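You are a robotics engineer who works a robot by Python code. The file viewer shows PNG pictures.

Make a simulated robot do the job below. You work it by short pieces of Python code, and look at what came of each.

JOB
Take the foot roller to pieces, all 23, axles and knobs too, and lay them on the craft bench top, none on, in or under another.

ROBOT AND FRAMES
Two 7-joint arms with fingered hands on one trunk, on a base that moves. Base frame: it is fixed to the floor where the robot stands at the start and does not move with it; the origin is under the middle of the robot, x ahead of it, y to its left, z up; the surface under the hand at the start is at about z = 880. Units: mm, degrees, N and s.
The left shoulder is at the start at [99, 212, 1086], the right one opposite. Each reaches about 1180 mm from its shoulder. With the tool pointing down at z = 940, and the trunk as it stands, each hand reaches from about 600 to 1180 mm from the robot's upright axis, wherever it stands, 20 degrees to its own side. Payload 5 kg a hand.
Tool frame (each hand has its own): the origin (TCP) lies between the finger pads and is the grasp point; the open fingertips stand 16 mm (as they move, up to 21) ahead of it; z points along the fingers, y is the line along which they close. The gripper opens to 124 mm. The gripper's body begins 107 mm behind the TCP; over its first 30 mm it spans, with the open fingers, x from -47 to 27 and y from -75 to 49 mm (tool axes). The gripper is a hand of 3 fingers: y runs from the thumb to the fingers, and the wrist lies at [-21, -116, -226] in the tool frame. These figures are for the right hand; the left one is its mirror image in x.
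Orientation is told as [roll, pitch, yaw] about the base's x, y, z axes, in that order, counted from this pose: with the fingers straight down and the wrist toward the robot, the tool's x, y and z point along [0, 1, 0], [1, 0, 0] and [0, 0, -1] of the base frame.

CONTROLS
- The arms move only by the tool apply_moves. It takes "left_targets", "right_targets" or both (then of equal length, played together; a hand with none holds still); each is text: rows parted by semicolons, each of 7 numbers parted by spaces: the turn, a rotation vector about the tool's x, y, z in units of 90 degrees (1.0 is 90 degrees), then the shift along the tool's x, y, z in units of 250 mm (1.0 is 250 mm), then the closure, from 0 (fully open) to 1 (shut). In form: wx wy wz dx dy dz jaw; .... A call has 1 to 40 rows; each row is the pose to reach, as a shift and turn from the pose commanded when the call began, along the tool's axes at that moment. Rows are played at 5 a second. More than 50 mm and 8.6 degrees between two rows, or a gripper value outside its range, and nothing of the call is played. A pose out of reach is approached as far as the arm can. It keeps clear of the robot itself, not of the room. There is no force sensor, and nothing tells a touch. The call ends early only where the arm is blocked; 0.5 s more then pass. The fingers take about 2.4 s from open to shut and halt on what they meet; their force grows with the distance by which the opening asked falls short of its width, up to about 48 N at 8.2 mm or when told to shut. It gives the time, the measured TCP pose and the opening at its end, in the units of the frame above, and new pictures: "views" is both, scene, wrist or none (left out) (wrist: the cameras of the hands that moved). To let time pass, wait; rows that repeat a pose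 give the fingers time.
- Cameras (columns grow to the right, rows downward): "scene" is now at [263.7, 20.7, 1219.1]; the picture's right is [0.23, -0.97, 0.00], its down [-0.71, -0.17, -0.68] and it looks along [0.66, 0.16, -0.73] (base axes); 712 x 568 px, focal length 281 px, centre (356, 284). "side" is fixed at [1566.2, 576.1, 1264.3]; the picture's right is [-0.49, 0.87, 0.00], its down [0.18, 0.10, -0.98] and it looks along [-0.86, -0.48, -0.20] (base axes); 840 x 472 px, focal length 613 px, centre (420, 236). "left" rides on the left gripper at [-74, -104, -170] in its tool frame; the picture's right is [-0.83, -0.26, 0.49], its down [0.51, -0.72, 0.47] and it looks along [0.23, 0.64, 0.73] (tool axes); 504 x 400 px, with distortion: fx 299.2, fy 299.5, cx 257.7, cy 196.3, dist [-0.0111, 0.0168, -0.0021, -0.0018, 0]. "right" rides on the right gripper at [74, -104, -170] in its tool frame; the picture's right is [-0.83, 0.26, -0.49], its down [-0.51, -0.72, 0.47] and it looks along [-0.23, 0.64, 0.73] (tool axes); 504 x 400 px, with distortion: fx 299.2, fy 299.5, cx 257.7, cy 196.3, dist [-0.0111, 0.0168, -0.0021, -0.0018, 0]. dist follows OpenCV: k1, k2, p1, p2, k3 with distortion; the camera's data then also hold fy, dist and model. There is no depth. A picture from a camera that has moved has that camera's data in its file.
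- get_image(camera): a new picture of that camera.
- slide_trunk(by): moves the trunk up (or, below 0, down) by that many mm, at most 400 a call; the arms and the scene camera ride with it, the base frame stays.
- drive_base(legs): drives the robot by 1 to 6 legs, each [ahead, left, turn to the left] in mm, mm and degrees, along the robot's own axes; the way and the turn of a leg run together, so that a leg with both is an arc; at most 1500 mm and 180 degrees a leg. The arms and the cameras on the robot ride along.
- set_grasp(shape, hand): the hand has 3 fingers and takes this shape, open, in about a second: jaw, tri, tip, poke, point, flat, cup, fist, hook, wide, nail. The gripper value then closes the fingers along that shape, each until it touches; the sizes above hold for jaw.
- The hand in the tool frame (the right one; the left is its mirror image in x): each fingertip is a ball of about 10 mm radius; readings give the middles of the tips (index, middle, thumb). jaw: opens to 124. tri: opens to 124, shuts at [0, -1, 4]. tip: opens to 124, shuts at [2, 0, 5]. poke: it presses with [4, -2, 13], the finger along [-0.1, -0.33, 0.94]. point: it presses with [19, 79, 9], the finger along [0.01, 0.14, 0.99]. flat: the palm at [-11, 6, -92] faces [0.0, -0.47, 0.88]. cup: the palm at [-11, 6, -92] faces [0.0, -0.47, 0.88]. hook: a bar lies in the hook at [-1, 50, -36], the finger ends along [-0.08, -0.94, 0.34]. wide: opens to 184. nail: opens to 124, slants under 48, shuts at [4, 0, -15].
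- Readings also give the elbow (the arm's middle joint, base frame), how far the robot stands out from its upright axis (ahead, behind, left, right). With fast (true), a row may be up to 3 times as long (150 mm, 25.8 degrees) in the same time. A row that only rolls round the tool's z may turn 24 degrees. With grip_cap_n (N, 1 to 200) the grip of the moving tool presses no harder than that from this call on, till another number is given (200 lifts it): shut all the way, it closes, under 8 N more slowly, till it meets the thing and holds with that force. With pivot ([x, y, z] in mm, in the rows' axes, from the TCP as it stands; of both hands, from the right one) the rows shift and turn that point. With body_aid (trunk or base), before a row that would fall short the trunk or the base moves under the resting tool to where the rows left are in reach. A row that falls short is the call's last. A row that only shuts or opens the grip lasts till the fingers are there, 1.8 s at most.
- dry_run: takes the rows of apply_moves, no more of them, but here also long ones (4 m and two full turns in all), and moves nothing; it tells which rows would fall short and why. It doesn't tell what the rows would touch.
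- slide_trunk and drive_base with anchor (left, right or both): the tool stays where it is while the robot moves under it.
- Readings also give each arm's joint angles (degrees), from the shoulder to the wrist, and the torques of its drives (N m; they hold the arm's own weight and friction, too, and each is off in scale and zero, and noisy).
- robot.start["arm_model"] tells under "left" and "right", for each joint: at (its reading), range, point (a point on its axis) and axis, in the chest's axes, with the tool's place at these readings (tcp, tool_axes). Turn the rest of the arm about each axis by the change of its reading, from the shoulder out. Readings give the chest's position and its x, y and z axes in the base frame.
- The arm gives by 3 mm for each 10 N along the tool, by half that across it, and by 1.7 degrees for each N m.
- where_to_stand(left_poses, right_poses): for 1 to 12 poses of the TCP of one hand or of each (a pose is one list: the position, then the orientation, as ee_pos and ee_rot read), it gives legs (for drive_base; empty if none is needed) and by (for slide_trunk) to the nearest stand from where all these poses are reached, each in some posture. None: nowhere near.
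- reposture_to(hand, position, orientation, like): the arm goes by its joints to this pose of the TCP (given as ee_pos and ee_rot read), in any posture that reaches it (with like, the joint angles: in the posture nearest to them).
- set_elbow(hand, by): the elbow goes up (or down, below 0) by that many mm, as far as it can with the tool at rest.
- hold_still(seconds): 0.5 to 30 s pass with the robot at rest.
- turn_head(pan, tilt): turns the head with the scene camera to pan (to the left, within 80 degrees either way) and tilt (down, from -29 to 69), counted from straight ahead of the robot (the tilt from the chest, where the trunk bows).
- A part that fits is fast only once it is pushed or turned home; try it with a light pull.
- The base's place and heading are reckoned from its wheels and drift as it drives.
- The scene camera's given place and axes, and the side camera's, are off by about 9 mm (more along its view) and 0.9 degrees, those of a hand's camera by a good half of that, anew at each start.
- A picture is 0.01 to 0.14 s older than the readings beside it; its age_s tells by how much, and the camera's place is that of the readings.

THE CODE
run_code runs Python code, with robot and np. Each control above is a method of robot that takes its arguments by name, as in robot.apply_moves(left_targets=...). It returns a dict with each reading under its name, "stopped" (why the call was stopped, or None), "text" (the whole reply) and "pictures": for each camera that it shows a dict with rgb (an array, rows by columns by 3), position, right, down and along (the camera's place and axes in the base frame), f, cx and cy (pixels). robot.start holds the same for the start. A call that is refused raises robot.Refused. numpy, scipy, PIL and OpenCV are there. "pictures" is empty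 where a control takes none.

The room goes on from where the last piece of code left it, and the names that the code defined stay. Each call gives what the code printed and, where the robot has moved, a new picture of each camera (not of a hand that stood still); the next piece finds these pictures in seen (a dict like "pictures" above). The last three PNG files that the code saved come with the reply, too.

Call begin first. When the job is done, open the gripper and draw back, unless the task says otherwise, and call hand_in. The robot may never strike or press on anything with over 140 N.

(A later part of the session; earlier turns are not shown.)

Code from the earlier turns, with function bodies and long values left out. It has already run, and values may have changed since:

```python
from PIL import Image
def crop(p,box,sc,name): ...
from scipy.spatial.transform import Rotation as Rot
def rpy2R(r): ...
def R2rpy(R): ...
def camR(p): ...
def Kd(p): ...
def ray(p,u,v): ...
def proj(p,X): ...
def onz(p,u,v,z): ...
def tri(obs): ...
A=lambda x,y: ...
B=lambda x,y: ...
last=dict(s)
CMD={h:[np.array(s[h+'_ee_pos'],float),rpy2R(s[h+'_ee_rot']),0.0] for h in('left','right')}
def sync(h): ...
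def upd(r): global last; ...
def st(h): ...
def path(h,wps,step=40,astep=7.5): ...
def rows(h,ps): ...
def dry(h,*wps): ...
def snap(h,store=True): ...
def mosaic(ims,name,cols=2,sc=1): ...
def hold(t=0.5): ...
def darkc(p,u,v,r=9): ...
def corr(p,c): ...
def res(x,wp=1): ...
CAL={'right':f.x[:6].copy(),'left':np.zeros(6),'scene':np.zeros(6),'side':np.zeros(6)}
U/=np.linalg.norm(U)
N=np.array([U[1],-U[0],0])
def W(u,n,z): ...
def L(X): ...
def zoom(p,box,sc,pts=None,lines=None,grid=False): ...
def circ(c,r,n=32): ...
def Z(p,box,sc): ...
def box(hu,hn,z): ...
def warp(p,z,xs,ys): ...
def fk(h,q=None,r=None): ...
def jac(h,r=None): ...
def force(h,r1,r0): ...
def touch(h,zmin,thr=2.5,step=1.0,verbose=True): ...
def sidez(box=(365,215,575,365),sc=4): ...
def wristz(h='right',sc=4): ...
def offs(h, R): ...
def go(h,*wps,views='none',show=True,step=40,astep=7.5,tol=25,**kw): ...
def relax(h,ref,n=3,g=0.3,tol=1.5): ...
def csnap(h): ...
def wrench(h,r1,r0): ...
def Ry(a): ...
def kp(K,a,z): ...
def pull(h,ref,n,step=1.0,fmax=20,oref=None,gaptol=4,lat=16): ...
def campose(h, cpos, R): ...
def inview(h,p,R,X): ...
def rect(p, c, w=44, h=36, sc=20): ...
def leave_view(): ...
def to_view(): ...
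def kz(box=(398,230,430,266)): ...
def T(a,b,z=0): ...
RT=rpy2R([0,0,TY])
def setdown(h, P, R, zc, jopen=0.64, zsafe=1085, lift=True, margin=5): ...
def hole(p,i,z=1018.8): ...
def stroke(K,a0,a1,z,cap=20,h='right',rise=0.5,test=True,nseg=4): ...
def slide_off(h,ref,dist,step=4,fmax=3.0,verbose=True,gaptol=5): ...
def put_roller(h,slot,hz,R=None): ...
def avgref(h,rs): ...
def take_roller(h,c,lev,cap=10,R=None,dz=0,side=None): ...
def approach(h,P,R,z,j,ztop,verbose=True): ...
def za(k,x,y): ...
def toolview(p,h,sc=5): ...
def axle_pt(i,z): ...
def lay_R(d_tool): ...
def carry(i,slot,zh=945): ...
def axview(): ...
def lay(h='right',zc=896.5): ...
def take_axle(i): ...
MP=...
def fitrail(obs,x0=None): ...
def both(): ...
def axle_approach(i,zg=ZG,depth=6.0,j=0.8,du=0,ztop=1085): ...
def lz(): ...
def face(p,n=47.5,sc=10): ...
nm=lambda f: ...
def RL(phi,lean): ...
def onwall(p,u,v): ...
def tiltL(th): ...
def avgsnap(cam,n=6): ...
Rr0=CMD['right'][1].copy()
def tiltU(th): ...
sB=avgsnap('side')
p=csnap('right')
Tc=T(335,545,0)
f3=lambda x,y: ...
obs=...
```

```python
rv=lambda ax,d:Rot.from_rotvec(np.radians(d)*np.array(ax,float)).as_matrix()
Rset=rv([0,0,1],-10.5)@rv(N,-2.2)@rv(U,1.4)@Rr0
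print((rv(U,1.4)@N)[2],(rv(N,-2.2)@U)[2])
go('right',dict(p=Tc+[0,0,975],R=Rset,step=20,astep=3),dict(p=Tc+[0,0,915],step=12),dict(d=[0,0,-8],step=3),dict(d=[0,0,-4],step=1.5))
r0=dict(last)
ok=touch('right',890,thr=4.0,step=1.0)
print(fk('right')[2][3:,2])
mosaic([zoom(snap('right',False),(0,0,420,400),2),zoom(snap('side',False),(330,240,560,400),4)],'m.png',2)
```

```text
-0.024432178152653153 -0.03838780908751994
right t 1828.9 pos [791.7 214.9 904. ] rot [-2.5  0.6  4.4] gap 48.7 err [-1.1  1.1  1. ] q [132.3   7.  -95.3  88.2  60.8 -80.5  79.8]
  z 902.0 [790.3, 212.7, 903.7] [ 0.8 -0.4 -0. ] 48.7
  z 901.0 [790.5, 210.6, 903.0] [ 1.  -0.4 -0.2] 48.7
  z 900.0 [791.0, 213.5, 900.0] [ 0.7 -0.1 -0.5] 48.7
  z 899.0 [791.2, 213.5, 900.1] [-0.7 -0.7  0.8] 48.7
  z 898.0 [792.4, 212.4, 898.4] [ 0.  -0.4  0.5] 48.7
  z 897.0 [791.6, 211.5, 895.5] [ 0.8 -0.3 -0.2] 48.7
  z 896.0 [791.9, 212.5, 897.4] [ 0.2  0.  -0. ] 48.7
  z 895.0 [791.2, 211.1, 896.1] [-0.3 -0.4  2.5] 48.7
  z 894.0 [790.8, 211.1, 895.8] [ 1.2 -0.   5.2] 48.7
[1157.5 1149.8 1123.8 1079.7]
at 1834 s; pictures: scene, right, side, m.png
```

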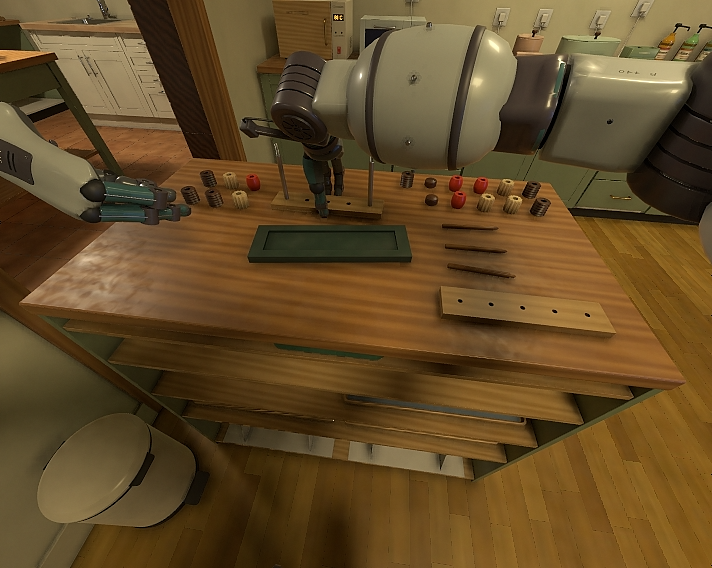

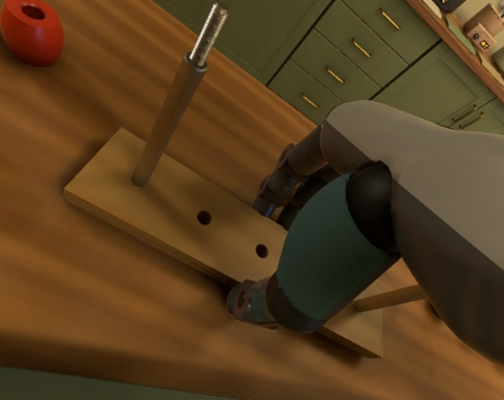

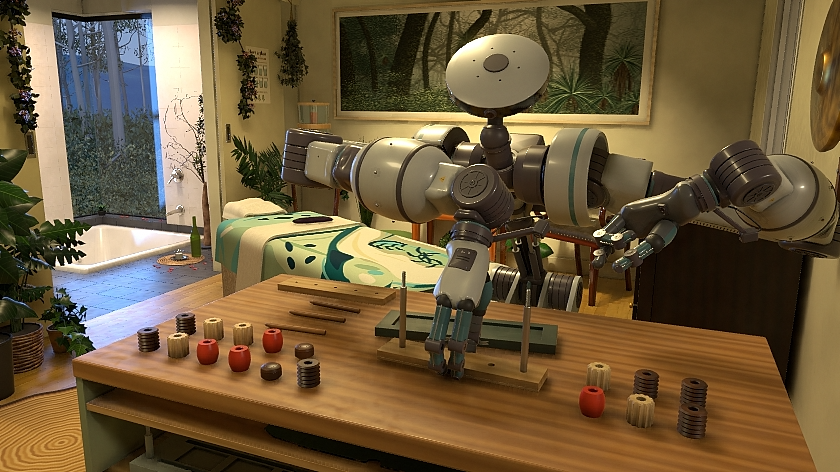

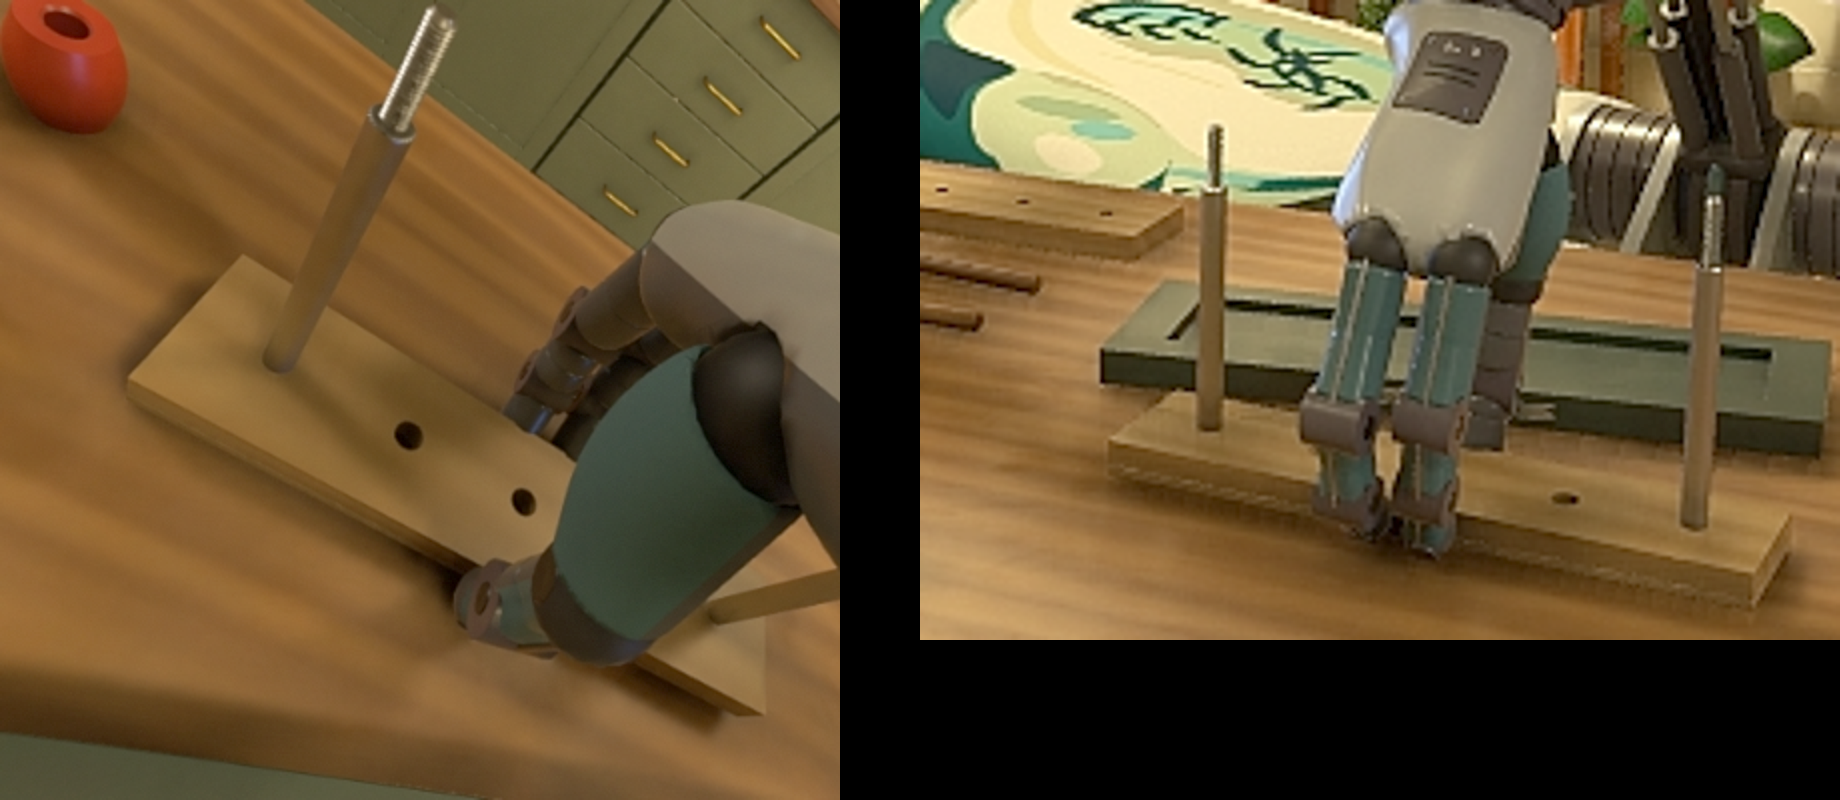

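```python
go('right',dict(d=[0,0,0.7]),show=False)
for c in (12,5,2):
    go('right',dict(j=1.0,n=3),grip_cap_n=c,show=False); print(c,last['right_finger_gap'])
go('right',dict(j=0.6),dict(j=0.44,n=8,jramp=True),dict(n=2),grip_cap_n=10)
go('right',dict(d=[0,0,12],step=3),dict(p=Tc+[0,0,935],R=RT,step=8,astep=2))
pr=corr(avgsnap('right',3),CAL['right']); sB=avgsnap('side',3)
Image.fromarray(zoom(pr,(0,40,420,400),4)).save('r.png')
Image.fromarray(zoom(sB,(360,260,560,400),8)).save('s.png')
```

```text
12 52.2
5 52.9
2 53.7
right t 1840.6 pos [790.5 211.5 896.2] rot [-2.4  0.4  4.3] gap 69.7 err [-2.3 -2.3  1.5] q [132.5   7.3 -96.1  88.7  60.6 -79.9  80.5]
right t 1842.7 pos [790.4 211.1 933.9] rot [-0.1  0.   5.6] gap 69.2 err [-2.4 -2.7 -1.1] q [133.9   8.9 -93.7  89.7  62.3 -79.1  79.2]
at 1843 s; pictures: scene, right, side, r.png, s.png
```

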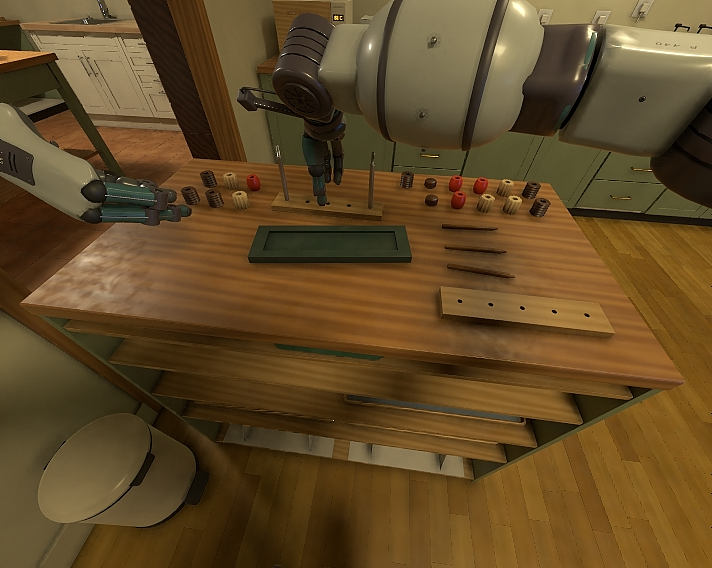

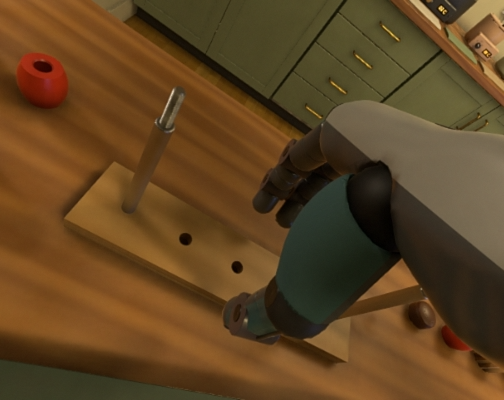

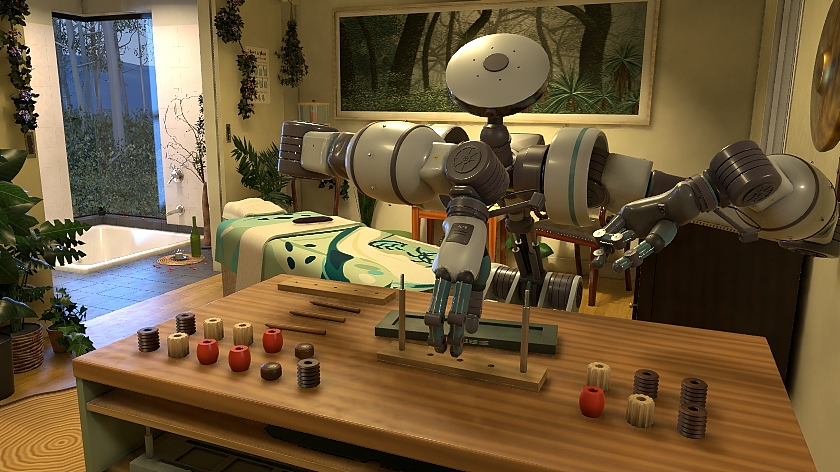

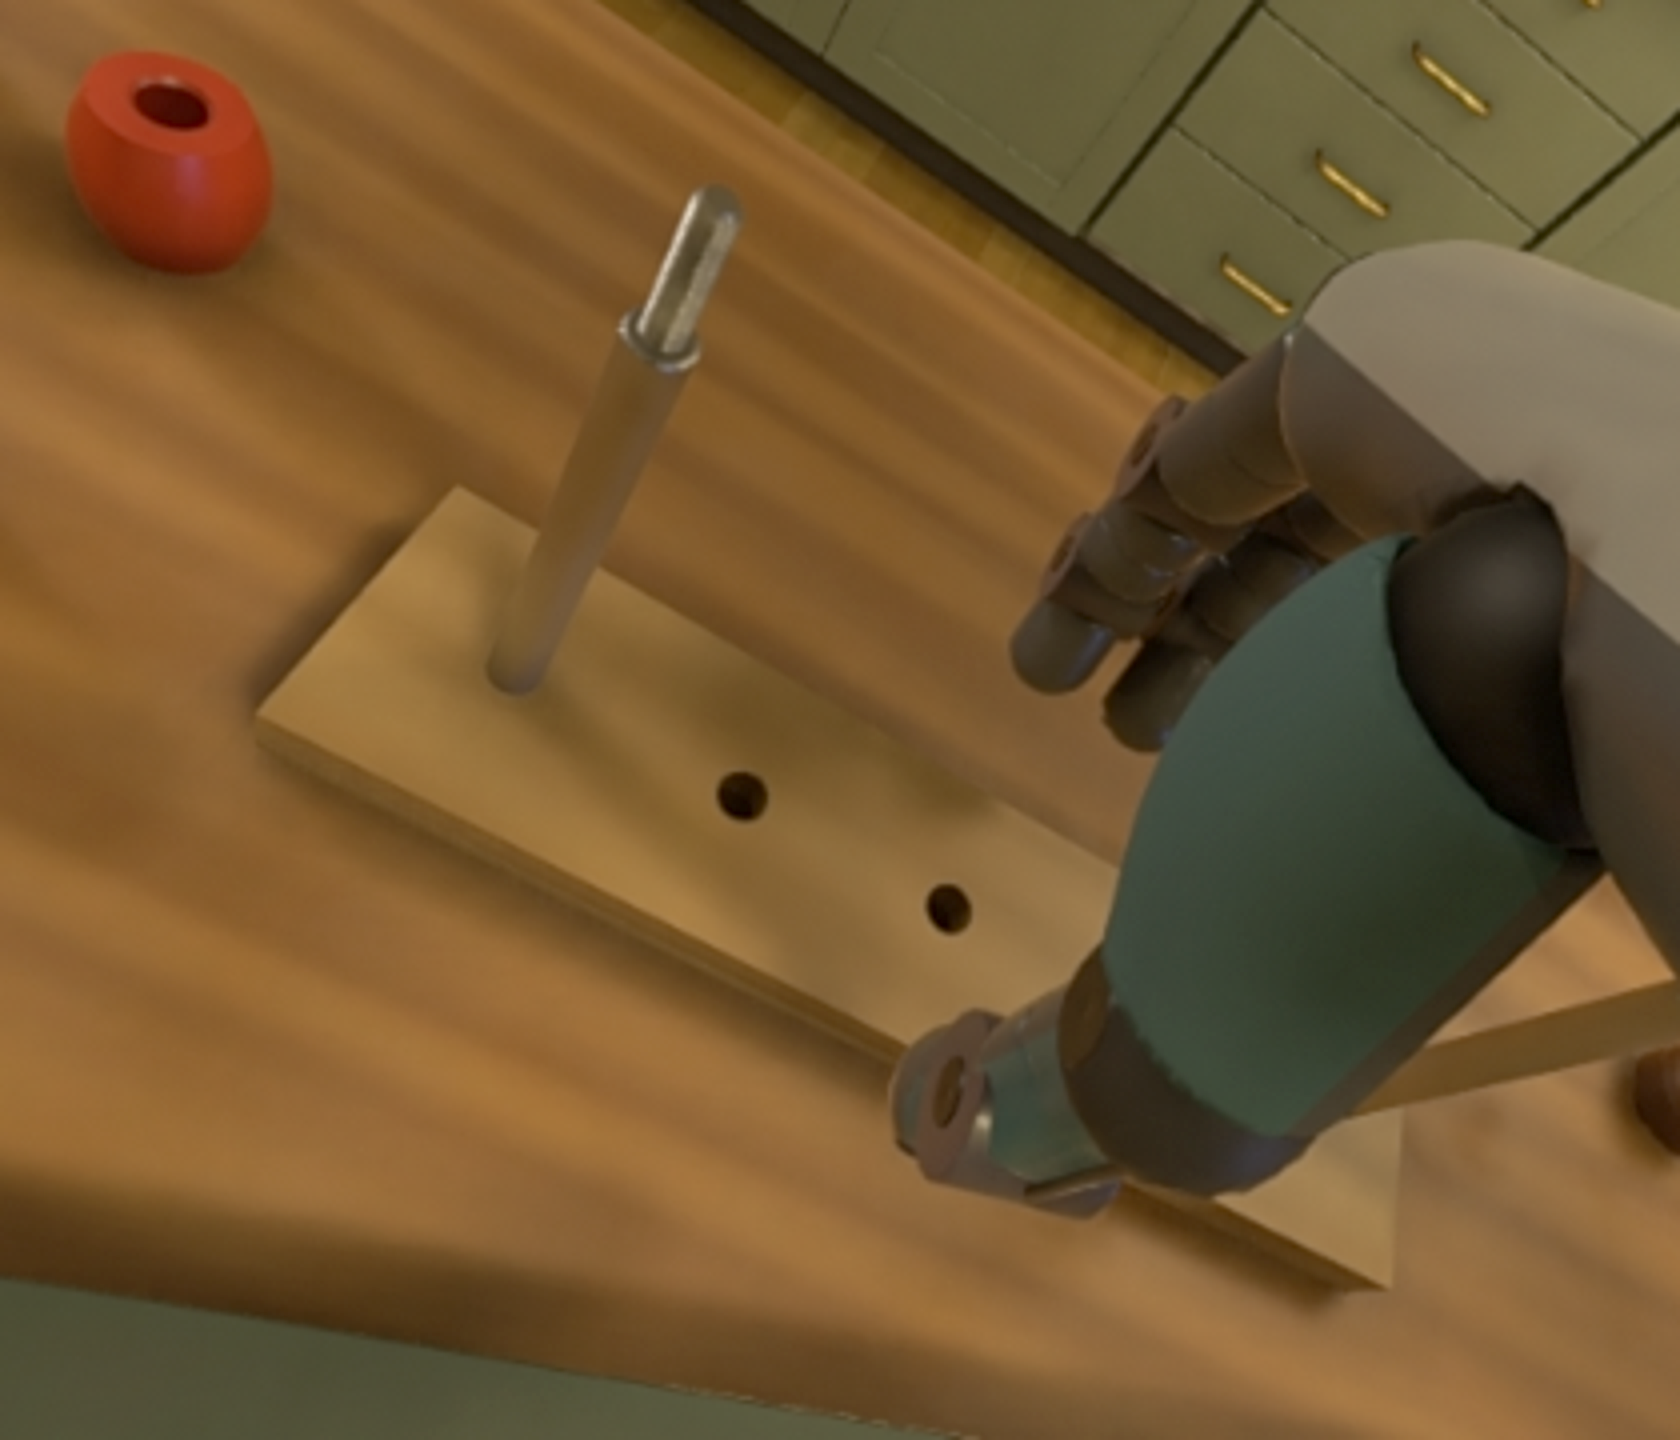

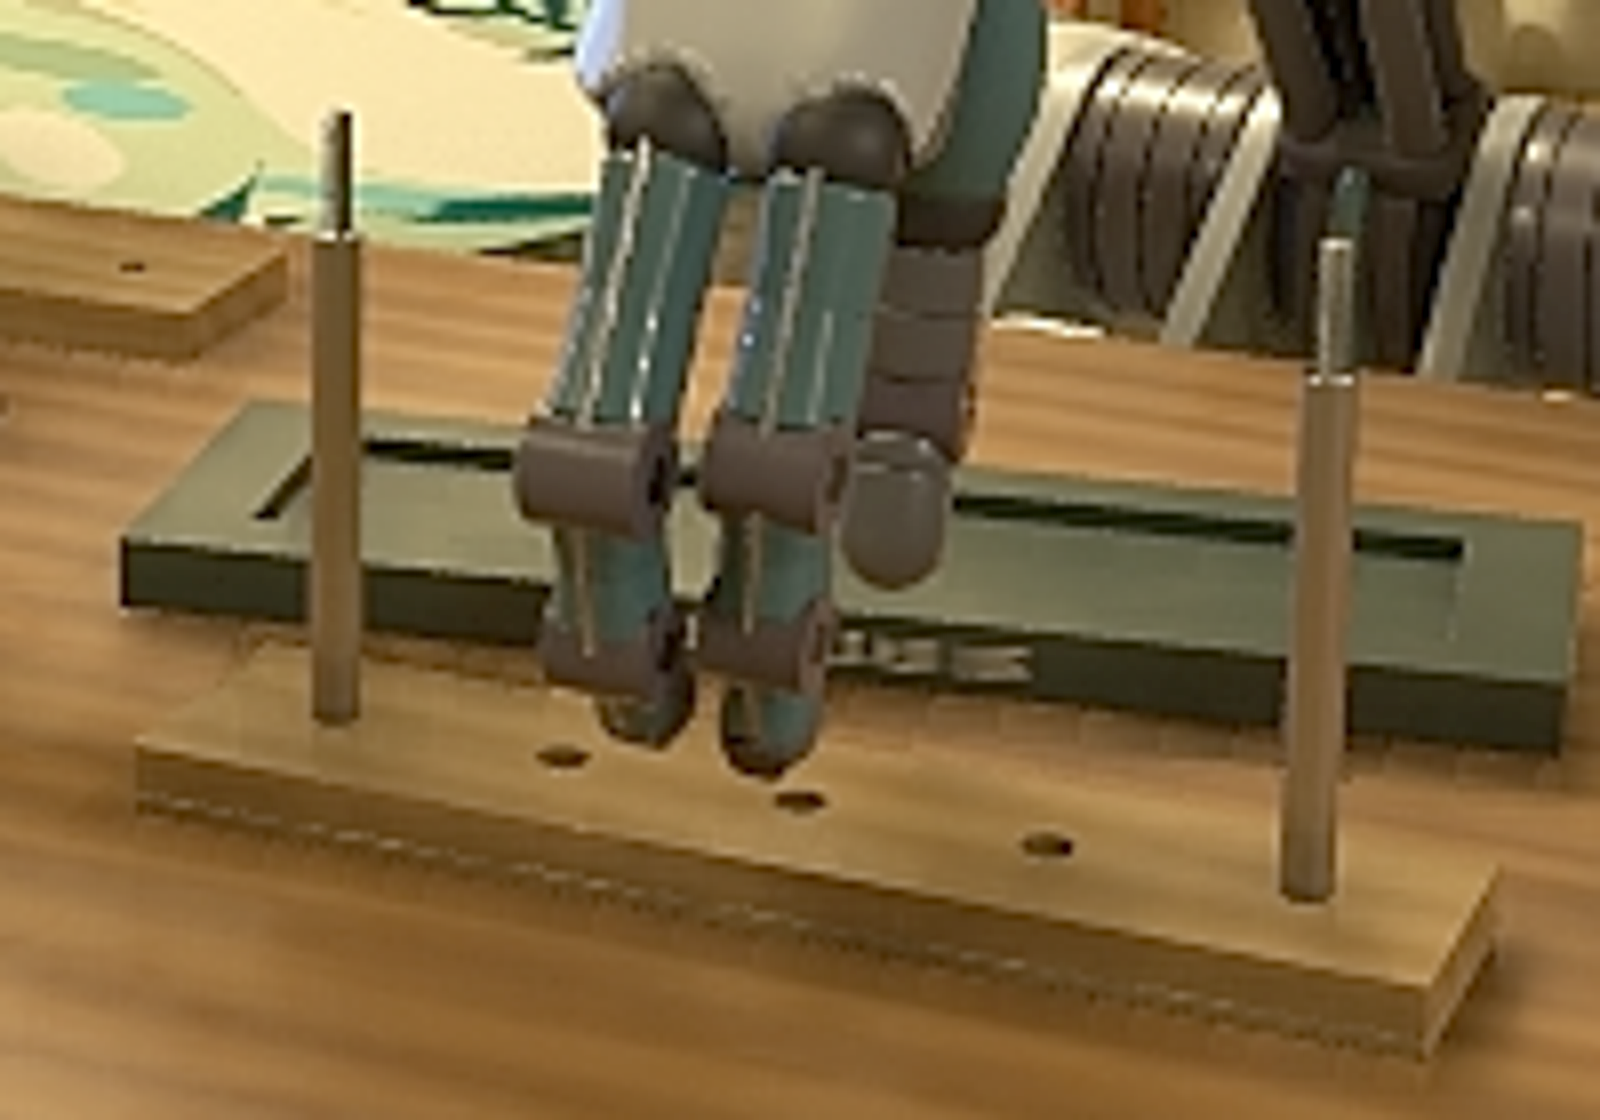

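```python
f4=lambda x,y:((x+0.5)/4-0.5,40+(y+0.5)/4-0.5)
f8=lambda x,y:(360+(x+0.5)/8-0.5,260+(y+0.5)/8-0.5)
obs=[(k,(pr,*f4(*v))) for k,v in dict(rodL=(513,673),shL=(659,341),h1=(742,796),h2=(948,908),nearL=(257,716),farL=(460,486)).items()]
x=fitrail(obs,[35,140,896,0,0,9])
for k,o in obs:
    if k!='shL': print(k,onz(*o,895.5))
Rm=Rot.from_rotvec(np.radians(x[3:])).as_matrix()
print(W(*(x[:3]+Rm@MP['rodL'])),W(*(x[:3]+Rm@MP['shL'])),W(*(x[:3]+Rm@MP['rodR'])))
sc_=corr(sB,CAL['side'])
for k,v,z in (('footL',(1308,895),896),('footR',(336,716),896),('shL',(1331,380),993),('shR',(337,236),993)): print(k,onz(sc_,*f8(*v),z))
```

```text
pose [ 14.8 136.5 894.6   0.9  -0.8   9.3] res [ 0.2 -0.3 -0.1  0.2  0.2  0.3  0.5  0.4  0.7 -1.1 -1.5  0.5]
  bottom corner [132.5 183.8 882.8]
  bottom corner [141.4 129.4 882. ]
  bottom corner [-111.4  144.   879.1]
  bottom corner [-102.5   89.6  878.3]
rodL [780.4 306.9 895.5]
h1 [784.9 259.8 895.5]
h2 [789.1 212.9 895.5]
nearL [749.5 332.3 895.5]
farL [807.  337.6 895.5]
[780.4 306.9 896. ] [779.2 305.3 993. ] [798.8 117.2 893.1]
footL [779.5 304.2 896. ]
footR [795.  113.5 896. ]
shL [784.3 305.7 993. ]
shR [797.4 114.9 993. ]
at 1843 s; pictures: none, as the robot has not moved
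```

```python
A_=T(1,0,0)-T(0,0,0); B_=T(0,1,0)-T(0,0,0); Z_=np.array([0,0,1.])
RC=np.array([789.1,212.5,0]); RODL=np.array([780.2,306.0,0])
def RL2(phi,lean=62):
    f=np.radians(phi); l=np.radians(lean); a=np.cos(f)*A_-np.sin(f)*B_; y=-np.cos(f)*B_-np.sin(f)*A_
    z=np.sin(l)*a-np.cos(l)*Z_; return np.c_[np.cross(y,z),y,z],a
def PL(phi,z=948,depth=2.5,back=0,lean=62,b=np.zeros(3)):
    R,a=RL2(phi,lean); return dict(p=RODL+z*Z_-R@[-1.2,-0.8,depth]-back*a+b,R=R)
go('right',dict(j=0.93,n=6,jramp=True),dict(p=RC+22*B_+[2,1,925],step=10),dict(n=2),dict(d=[0,0,-6],step=2),dict(d=[0,0,-3],step=1.5),grip_cap_n=20)
refR=dict(last); print(last['right_fingertips'])
ok=touch('right',903,thr=2.5,step=1.0); zR=CMD['right'][0][2]
for ph in (85,70): dry('left',PL(ph,1000,back=80),PL(ph,back=30),PL(ph),PL(25))
```

```text
right t 1848.7 pos [785.4 234.9 916.3] rot [-0.1  0.   5.6] gap 7.6 err [-3.5 -0.5  0.3] q [133.5   6.2 -95.2  88.   61.8 -78.2  80.7]
[[7.7, 13.8, 5.0], [-15.2, 14.2, 5.1], [0.4, -15.3, 3.8]]
  z 915.0 [786.2, 235.0, 914.8] [-0.5 -0.6  1.1] 7.6
  z 914.0 [786.6, 233.8, 913.9] [-0.2 -0.5  0.9] 7.6
  z 913.0 [788.0, 234.1, 912.5] [-0.2 -0.8  1. ] 7.6
  z 912.0 [785.2, 233.1, 912.5] [-0.5 -0.5  1.1] 7.6
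  z 911.0 [786.8, 234.5, 910.2] [-0.5 -0.3  1.3] 7.6
  z 910.0 [786.8, 234.3, 909.8] [ 0.1 -0.3  1.5] 7.6
  z 909.0 [786.7, 234.1, 910.1] [ 0.2 -0.   3.1] 7.8
every row is in reach
left fingertips at the last pose, as now bent (base frame): [[774.0, 284.0, 948.0], [738.0, 326.0, 989.0], [789.0, 327.0, 950.0]]
every row is in reach
left fingertips at the last pose, as now bent (base frame): [[774.0, 284.0, 948.0], [738.0, 326.0, 989.0], [789.0, 327.0, 950.0]]
at 1852 s; pictures: scene, right, side
```

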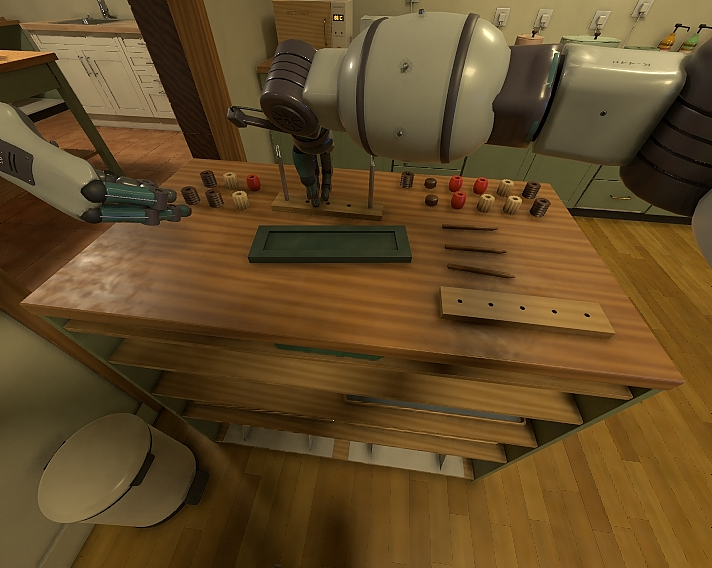

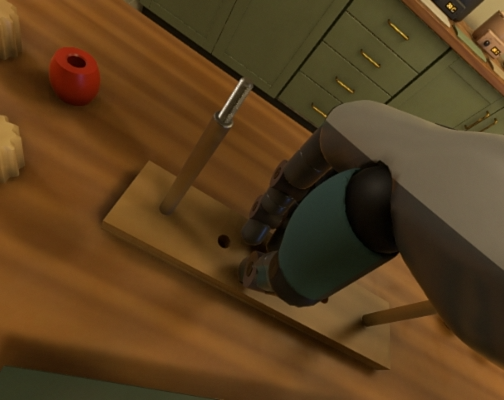

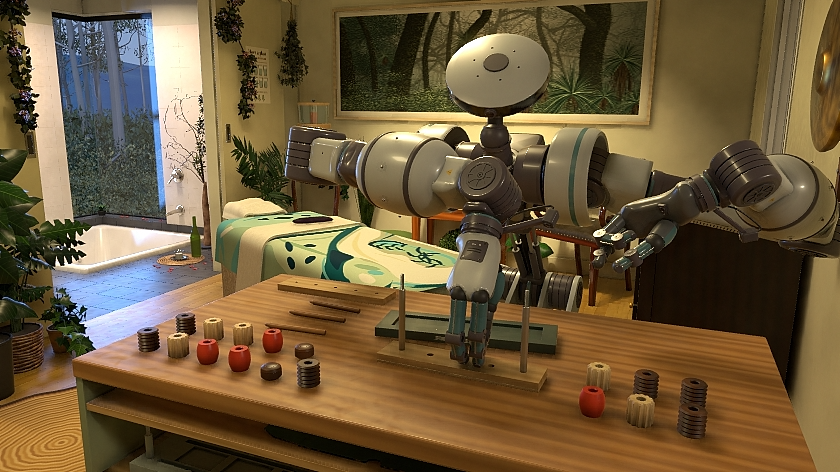

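```python
w=PL(70,985,back=80); w['j']=0.8; w['step']=25; w['astep']=4
go('left',w); print(fk('left')[2][3:])
go('left',dict(PL(70,948,back=35),step=10)); print(fk('left')[2][3:])
e=[]
for d in (24,16,10):
    r=go('left',dict(PL(70,948,back=d),step=4),show=False); e.append(np.array(r['left_ee_pos'])-CMD['left'][0])
bL=-np.mean(e,0)*0.8
go('left',dict(PL(70,948,back=3,b=bL),step=3),show=False); go('left',dict(PL(70,948,b=bL),step=3))
def rodrel(h='left'):
    R=rpy2R(last[h+'_ee_rot']); P=np.array(last[h+'_ee_pos']); ft=np.array(last[h+'_fingertips']); m=P+R@((ft[0]+ft[2])/2)
    d=RODL-m; y=R[:,1]; a=np.cross(Z_,y); return 'rod minus pinch middle: ahead %.1f, to fingers %.1f'%(d[:2]@a[:2],d[:2]@y[:2])
print(rodrel())
rodl=[np.array([RODL+896*Z_,RODL+1015*Z_])]
def tipsof(h): return np.array(last[h+'_ee_pos'])+(rpy2R(last[h+'_ee_rot'])@np.array(last[h+'_fingertips']).T).T
def tview(name='m.png'):
    tips=tipsof('left'); mosaic([zoom(csnap('left'),(200,180,400,340),4,tips,rodl),zoom(csnap('right'),(100,60,300,260),4,tips,rodl),zoom(csnap('side'),(480,280,600,400),6,tips,rodl)],name,2)
tview()
```

```text
left t 1855.0 pos [744.9 379.5 989.3] rot [  61.9   -0.2 -154.3] gap 22.0 err [0.9 0.3 2.1] q [ -40.9  115.    72.    74.7  164.5  -94.2 -168.1]
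[[ 326.4  631.5 1139.9]
 [ 471.4  645.6 1134.3]
 [ 767.5  601.  1113.2]
 [ 754.6  551.8 1092.5]]
left t 1856.7 pos [763.5 338.2 951.2] rot [  61.9   -0.2 -154.3] gap 22.0 err [-0.1 -0.5  1. ] q [ -47.3  117.7   76.2   75.3  163.   -89.9 -168.8]
[[ 348.4  617.8 1122.7]
 [ 493.6  622.7 1110.2]
 [ 785.1  559.  1077.1]
 [ 772.1  509.8 1056.5]]
left t 1861.7 pos [779.5 307.8 950. ] rot [  61.8   -0.1 -154.4] gap 22.0 err [0.2 1.1 1.1] q [ -52.3  120.1   83.    75.   160.4  -88.1 -166.2]
rod minus pinch middle: ahead -1.6, to fingers 0.9
at 1862 s; pictures: scene, left, side, m.png
```

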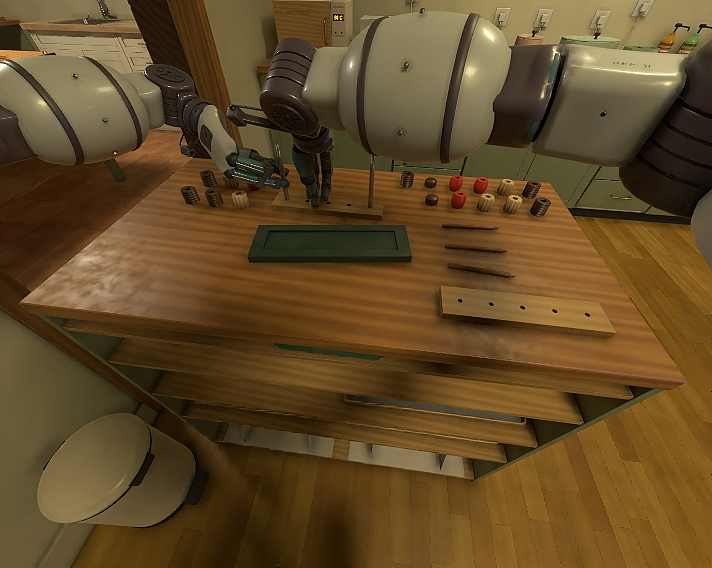

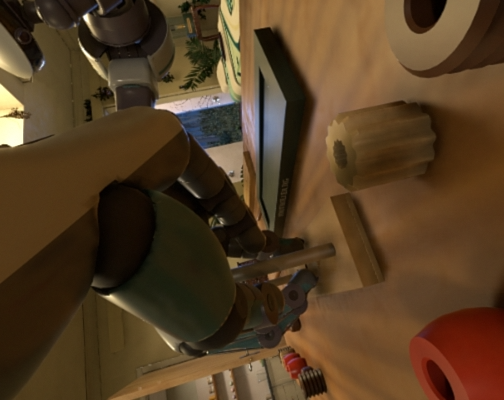

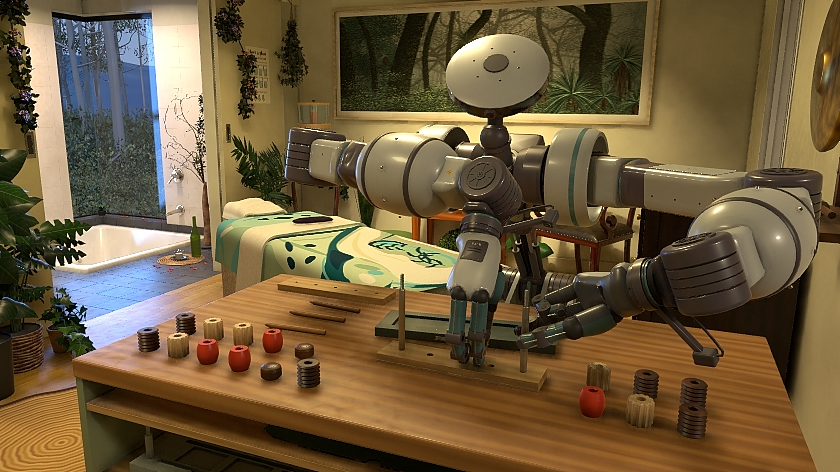

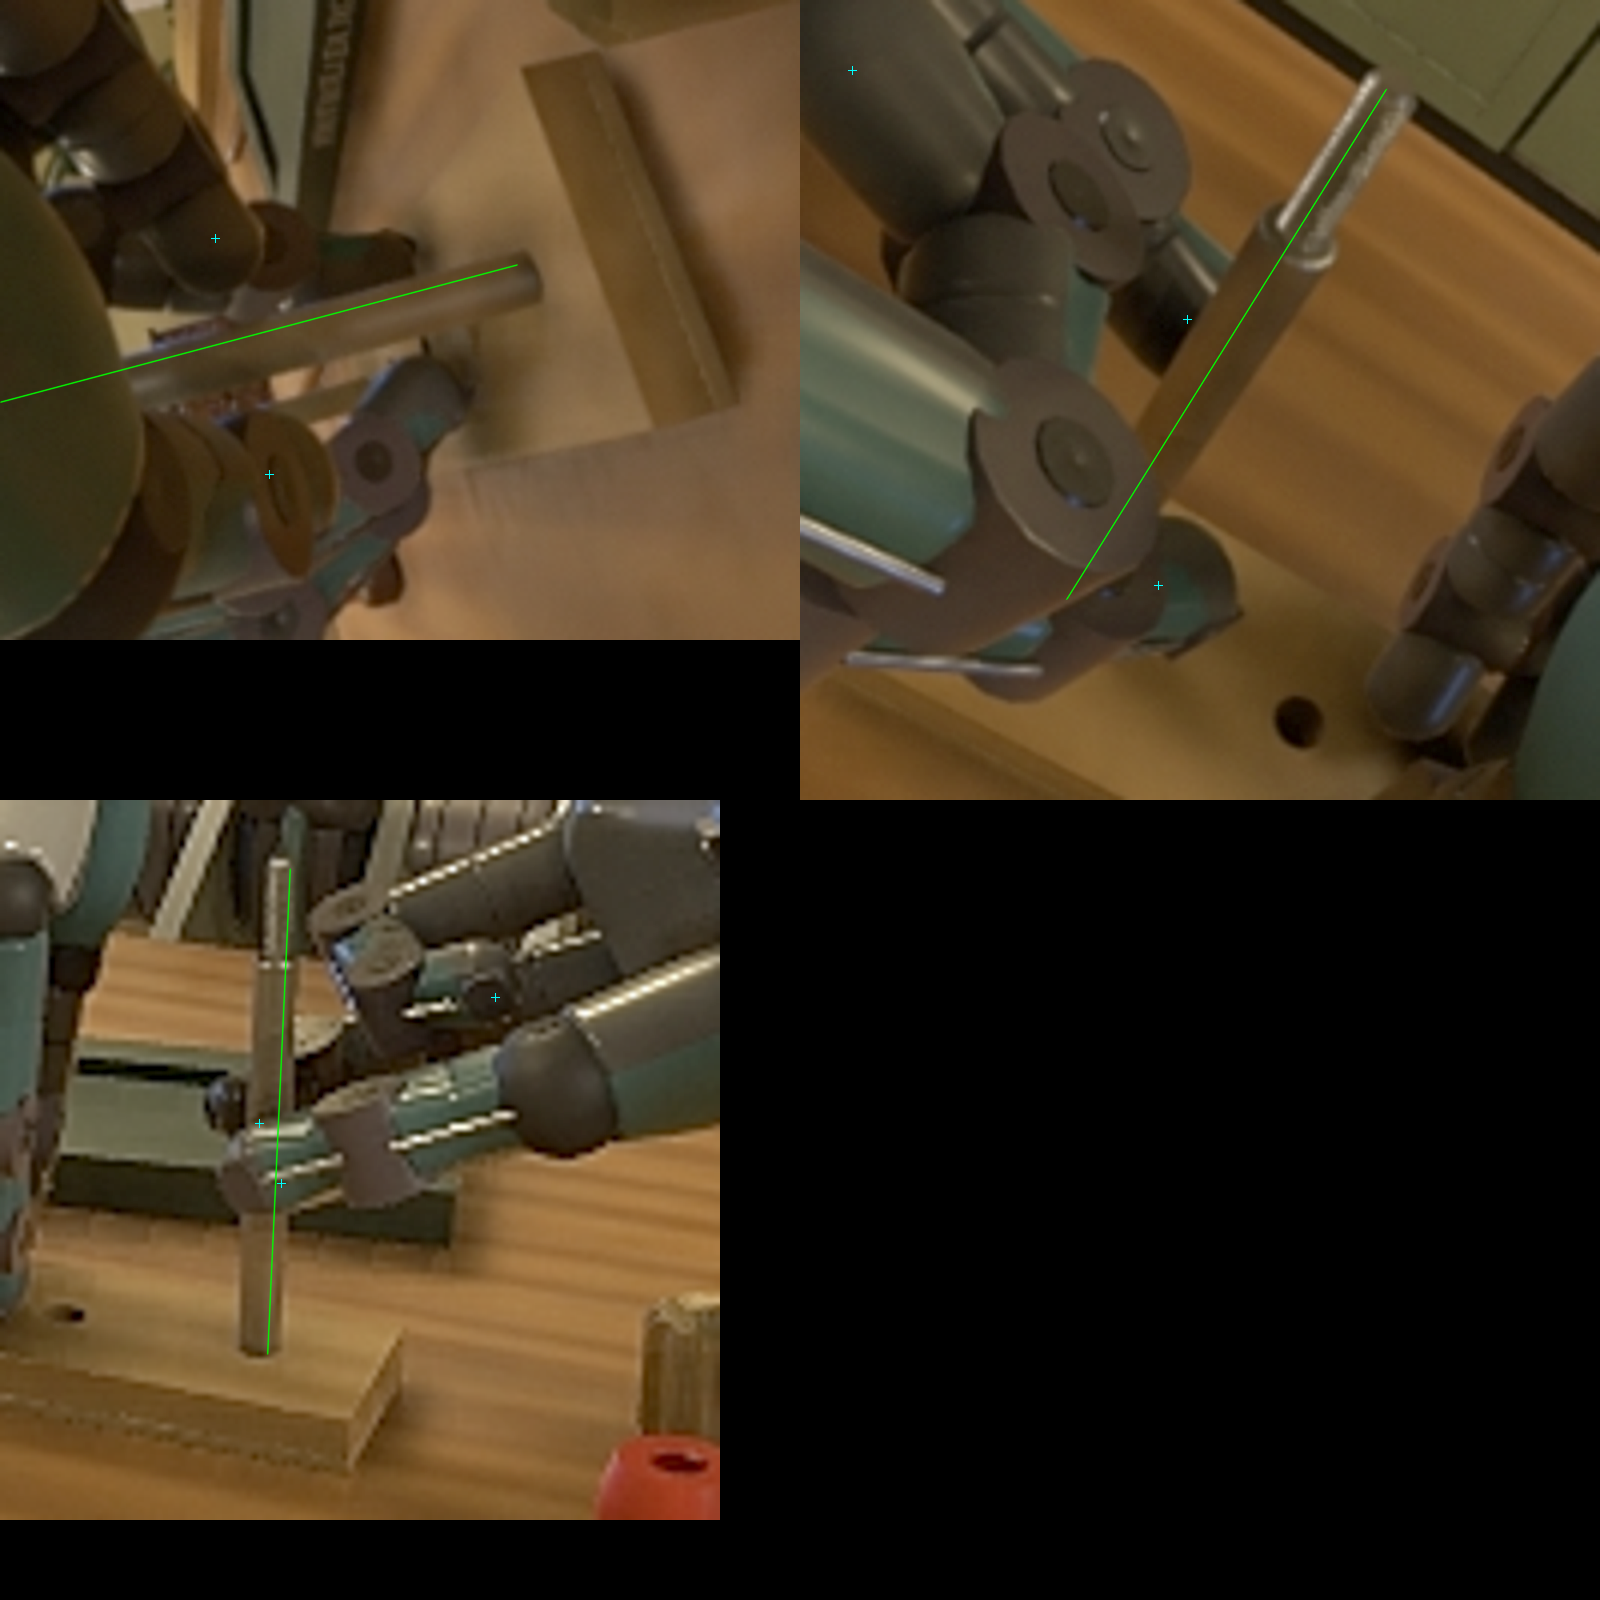

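```python
for i in range(12):
    r=go('right',dict(d=[0,0,-1]),show=False); F=force('right',r,refR); print(CMD['right'][0][2],r['right_ee_pos'],F,r['right_finger_gap'])
    if F[2]>27 or abs(r['right_finger_gap']-7.6)>5: break
go('left',dict(d=[0,0,5],step=2),dict(j=0.87),dict(n=1),show=False); rL0=dict(last)
go('left',dict(j=0.93,n=3,jramp=True),dict(j=1.0),dict(n=4),grip_cap_n=15); print(last['left_fingertips'],force('left',last,rL0),rodrel())
for c in (25,35):
    go('left',dict(j=1.0,n=5),grip_cap_n=c,show=False); print(c,last['left_finger_gap'],last['left_fingertips'],force('left',last,rL0),rodrel())
    if np.hypot(*force('left',last,rL0)[:2])>5: break
tview()
```

```text
908.0 [785.4, 235.1, 910.6] [1.6 0.  5.5] 10.9
907.0 [785.2, 235.1, 910.2] [ 0.9 -0.1  6.4] 7.7
906.0 [785.2, 235.2, 910.9] [1.7 0.4 9.7] 8.5
905.0 [785.5, 235.3, 911.1] [ 1.5  0.1 10.9] 8.1
904.0 [785.0, 235.3, 911.1] [ 0.9 -0.5 12.5] 8.6
903.0 [785.2, 234.3, 909.4] [-1.2 -0.4 11.5] 11.7
902.0 [783.6, 235.1, 910.2] [-3.1  0.1 15.7] 8.7
901.0 [783.7, 235.1, 910.2] [-3.  -0.4 17.3] 8.9
900.0 [783.7, 235.1, 910.1] [-3.2  0.2 17. ] 8.9
899.0 [783.8, 235.2, 910.1] [-3.9 -0.7 19.2] 9.0
898.0 [783.7, 235.3, 909.8] [-3.1 -0.2 20.3] 12.3
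897.0 [783.8, 235.2, 910.1] [-4.4 -0.9 22.6] 10.4
left t 1872.4 pos [778.  308.2 957.9] rot [  62.     0.  -154.1] gap 13.2 err [-1.3  1.5  4. ] q [ -51.9  120.2   83.1   74.9  160.5  -88.4 -165.8]
[[-4.1, 10.2, 2.9], [11.6, -3.3, -70.8], [-0.8, -14.4, 3.4]] [ 0.6  1.  -0.1] rod minus pinch middle: ahead 1.3, to fingers 1.1
25 10.6 [[-5.1, 8.7, 2.7], [11.6, -3.3, -70.8], [-0.8, -14.4, 3.4]] [0.1 0.9 2.7] rod minus pinch middle: ahead 1.1, to fingers 1.7
35 8.1 [[-4.3, 8.5, 2.5], [11.6, -3.3, -70.8], [-1.4, -13.7, 3.0]] [-0.7  2.8  0.3] rod minus pinch middle: ahead 1.8, to fingers 1.4
at 1875 s; pictures: scene, left, side, m.png
```

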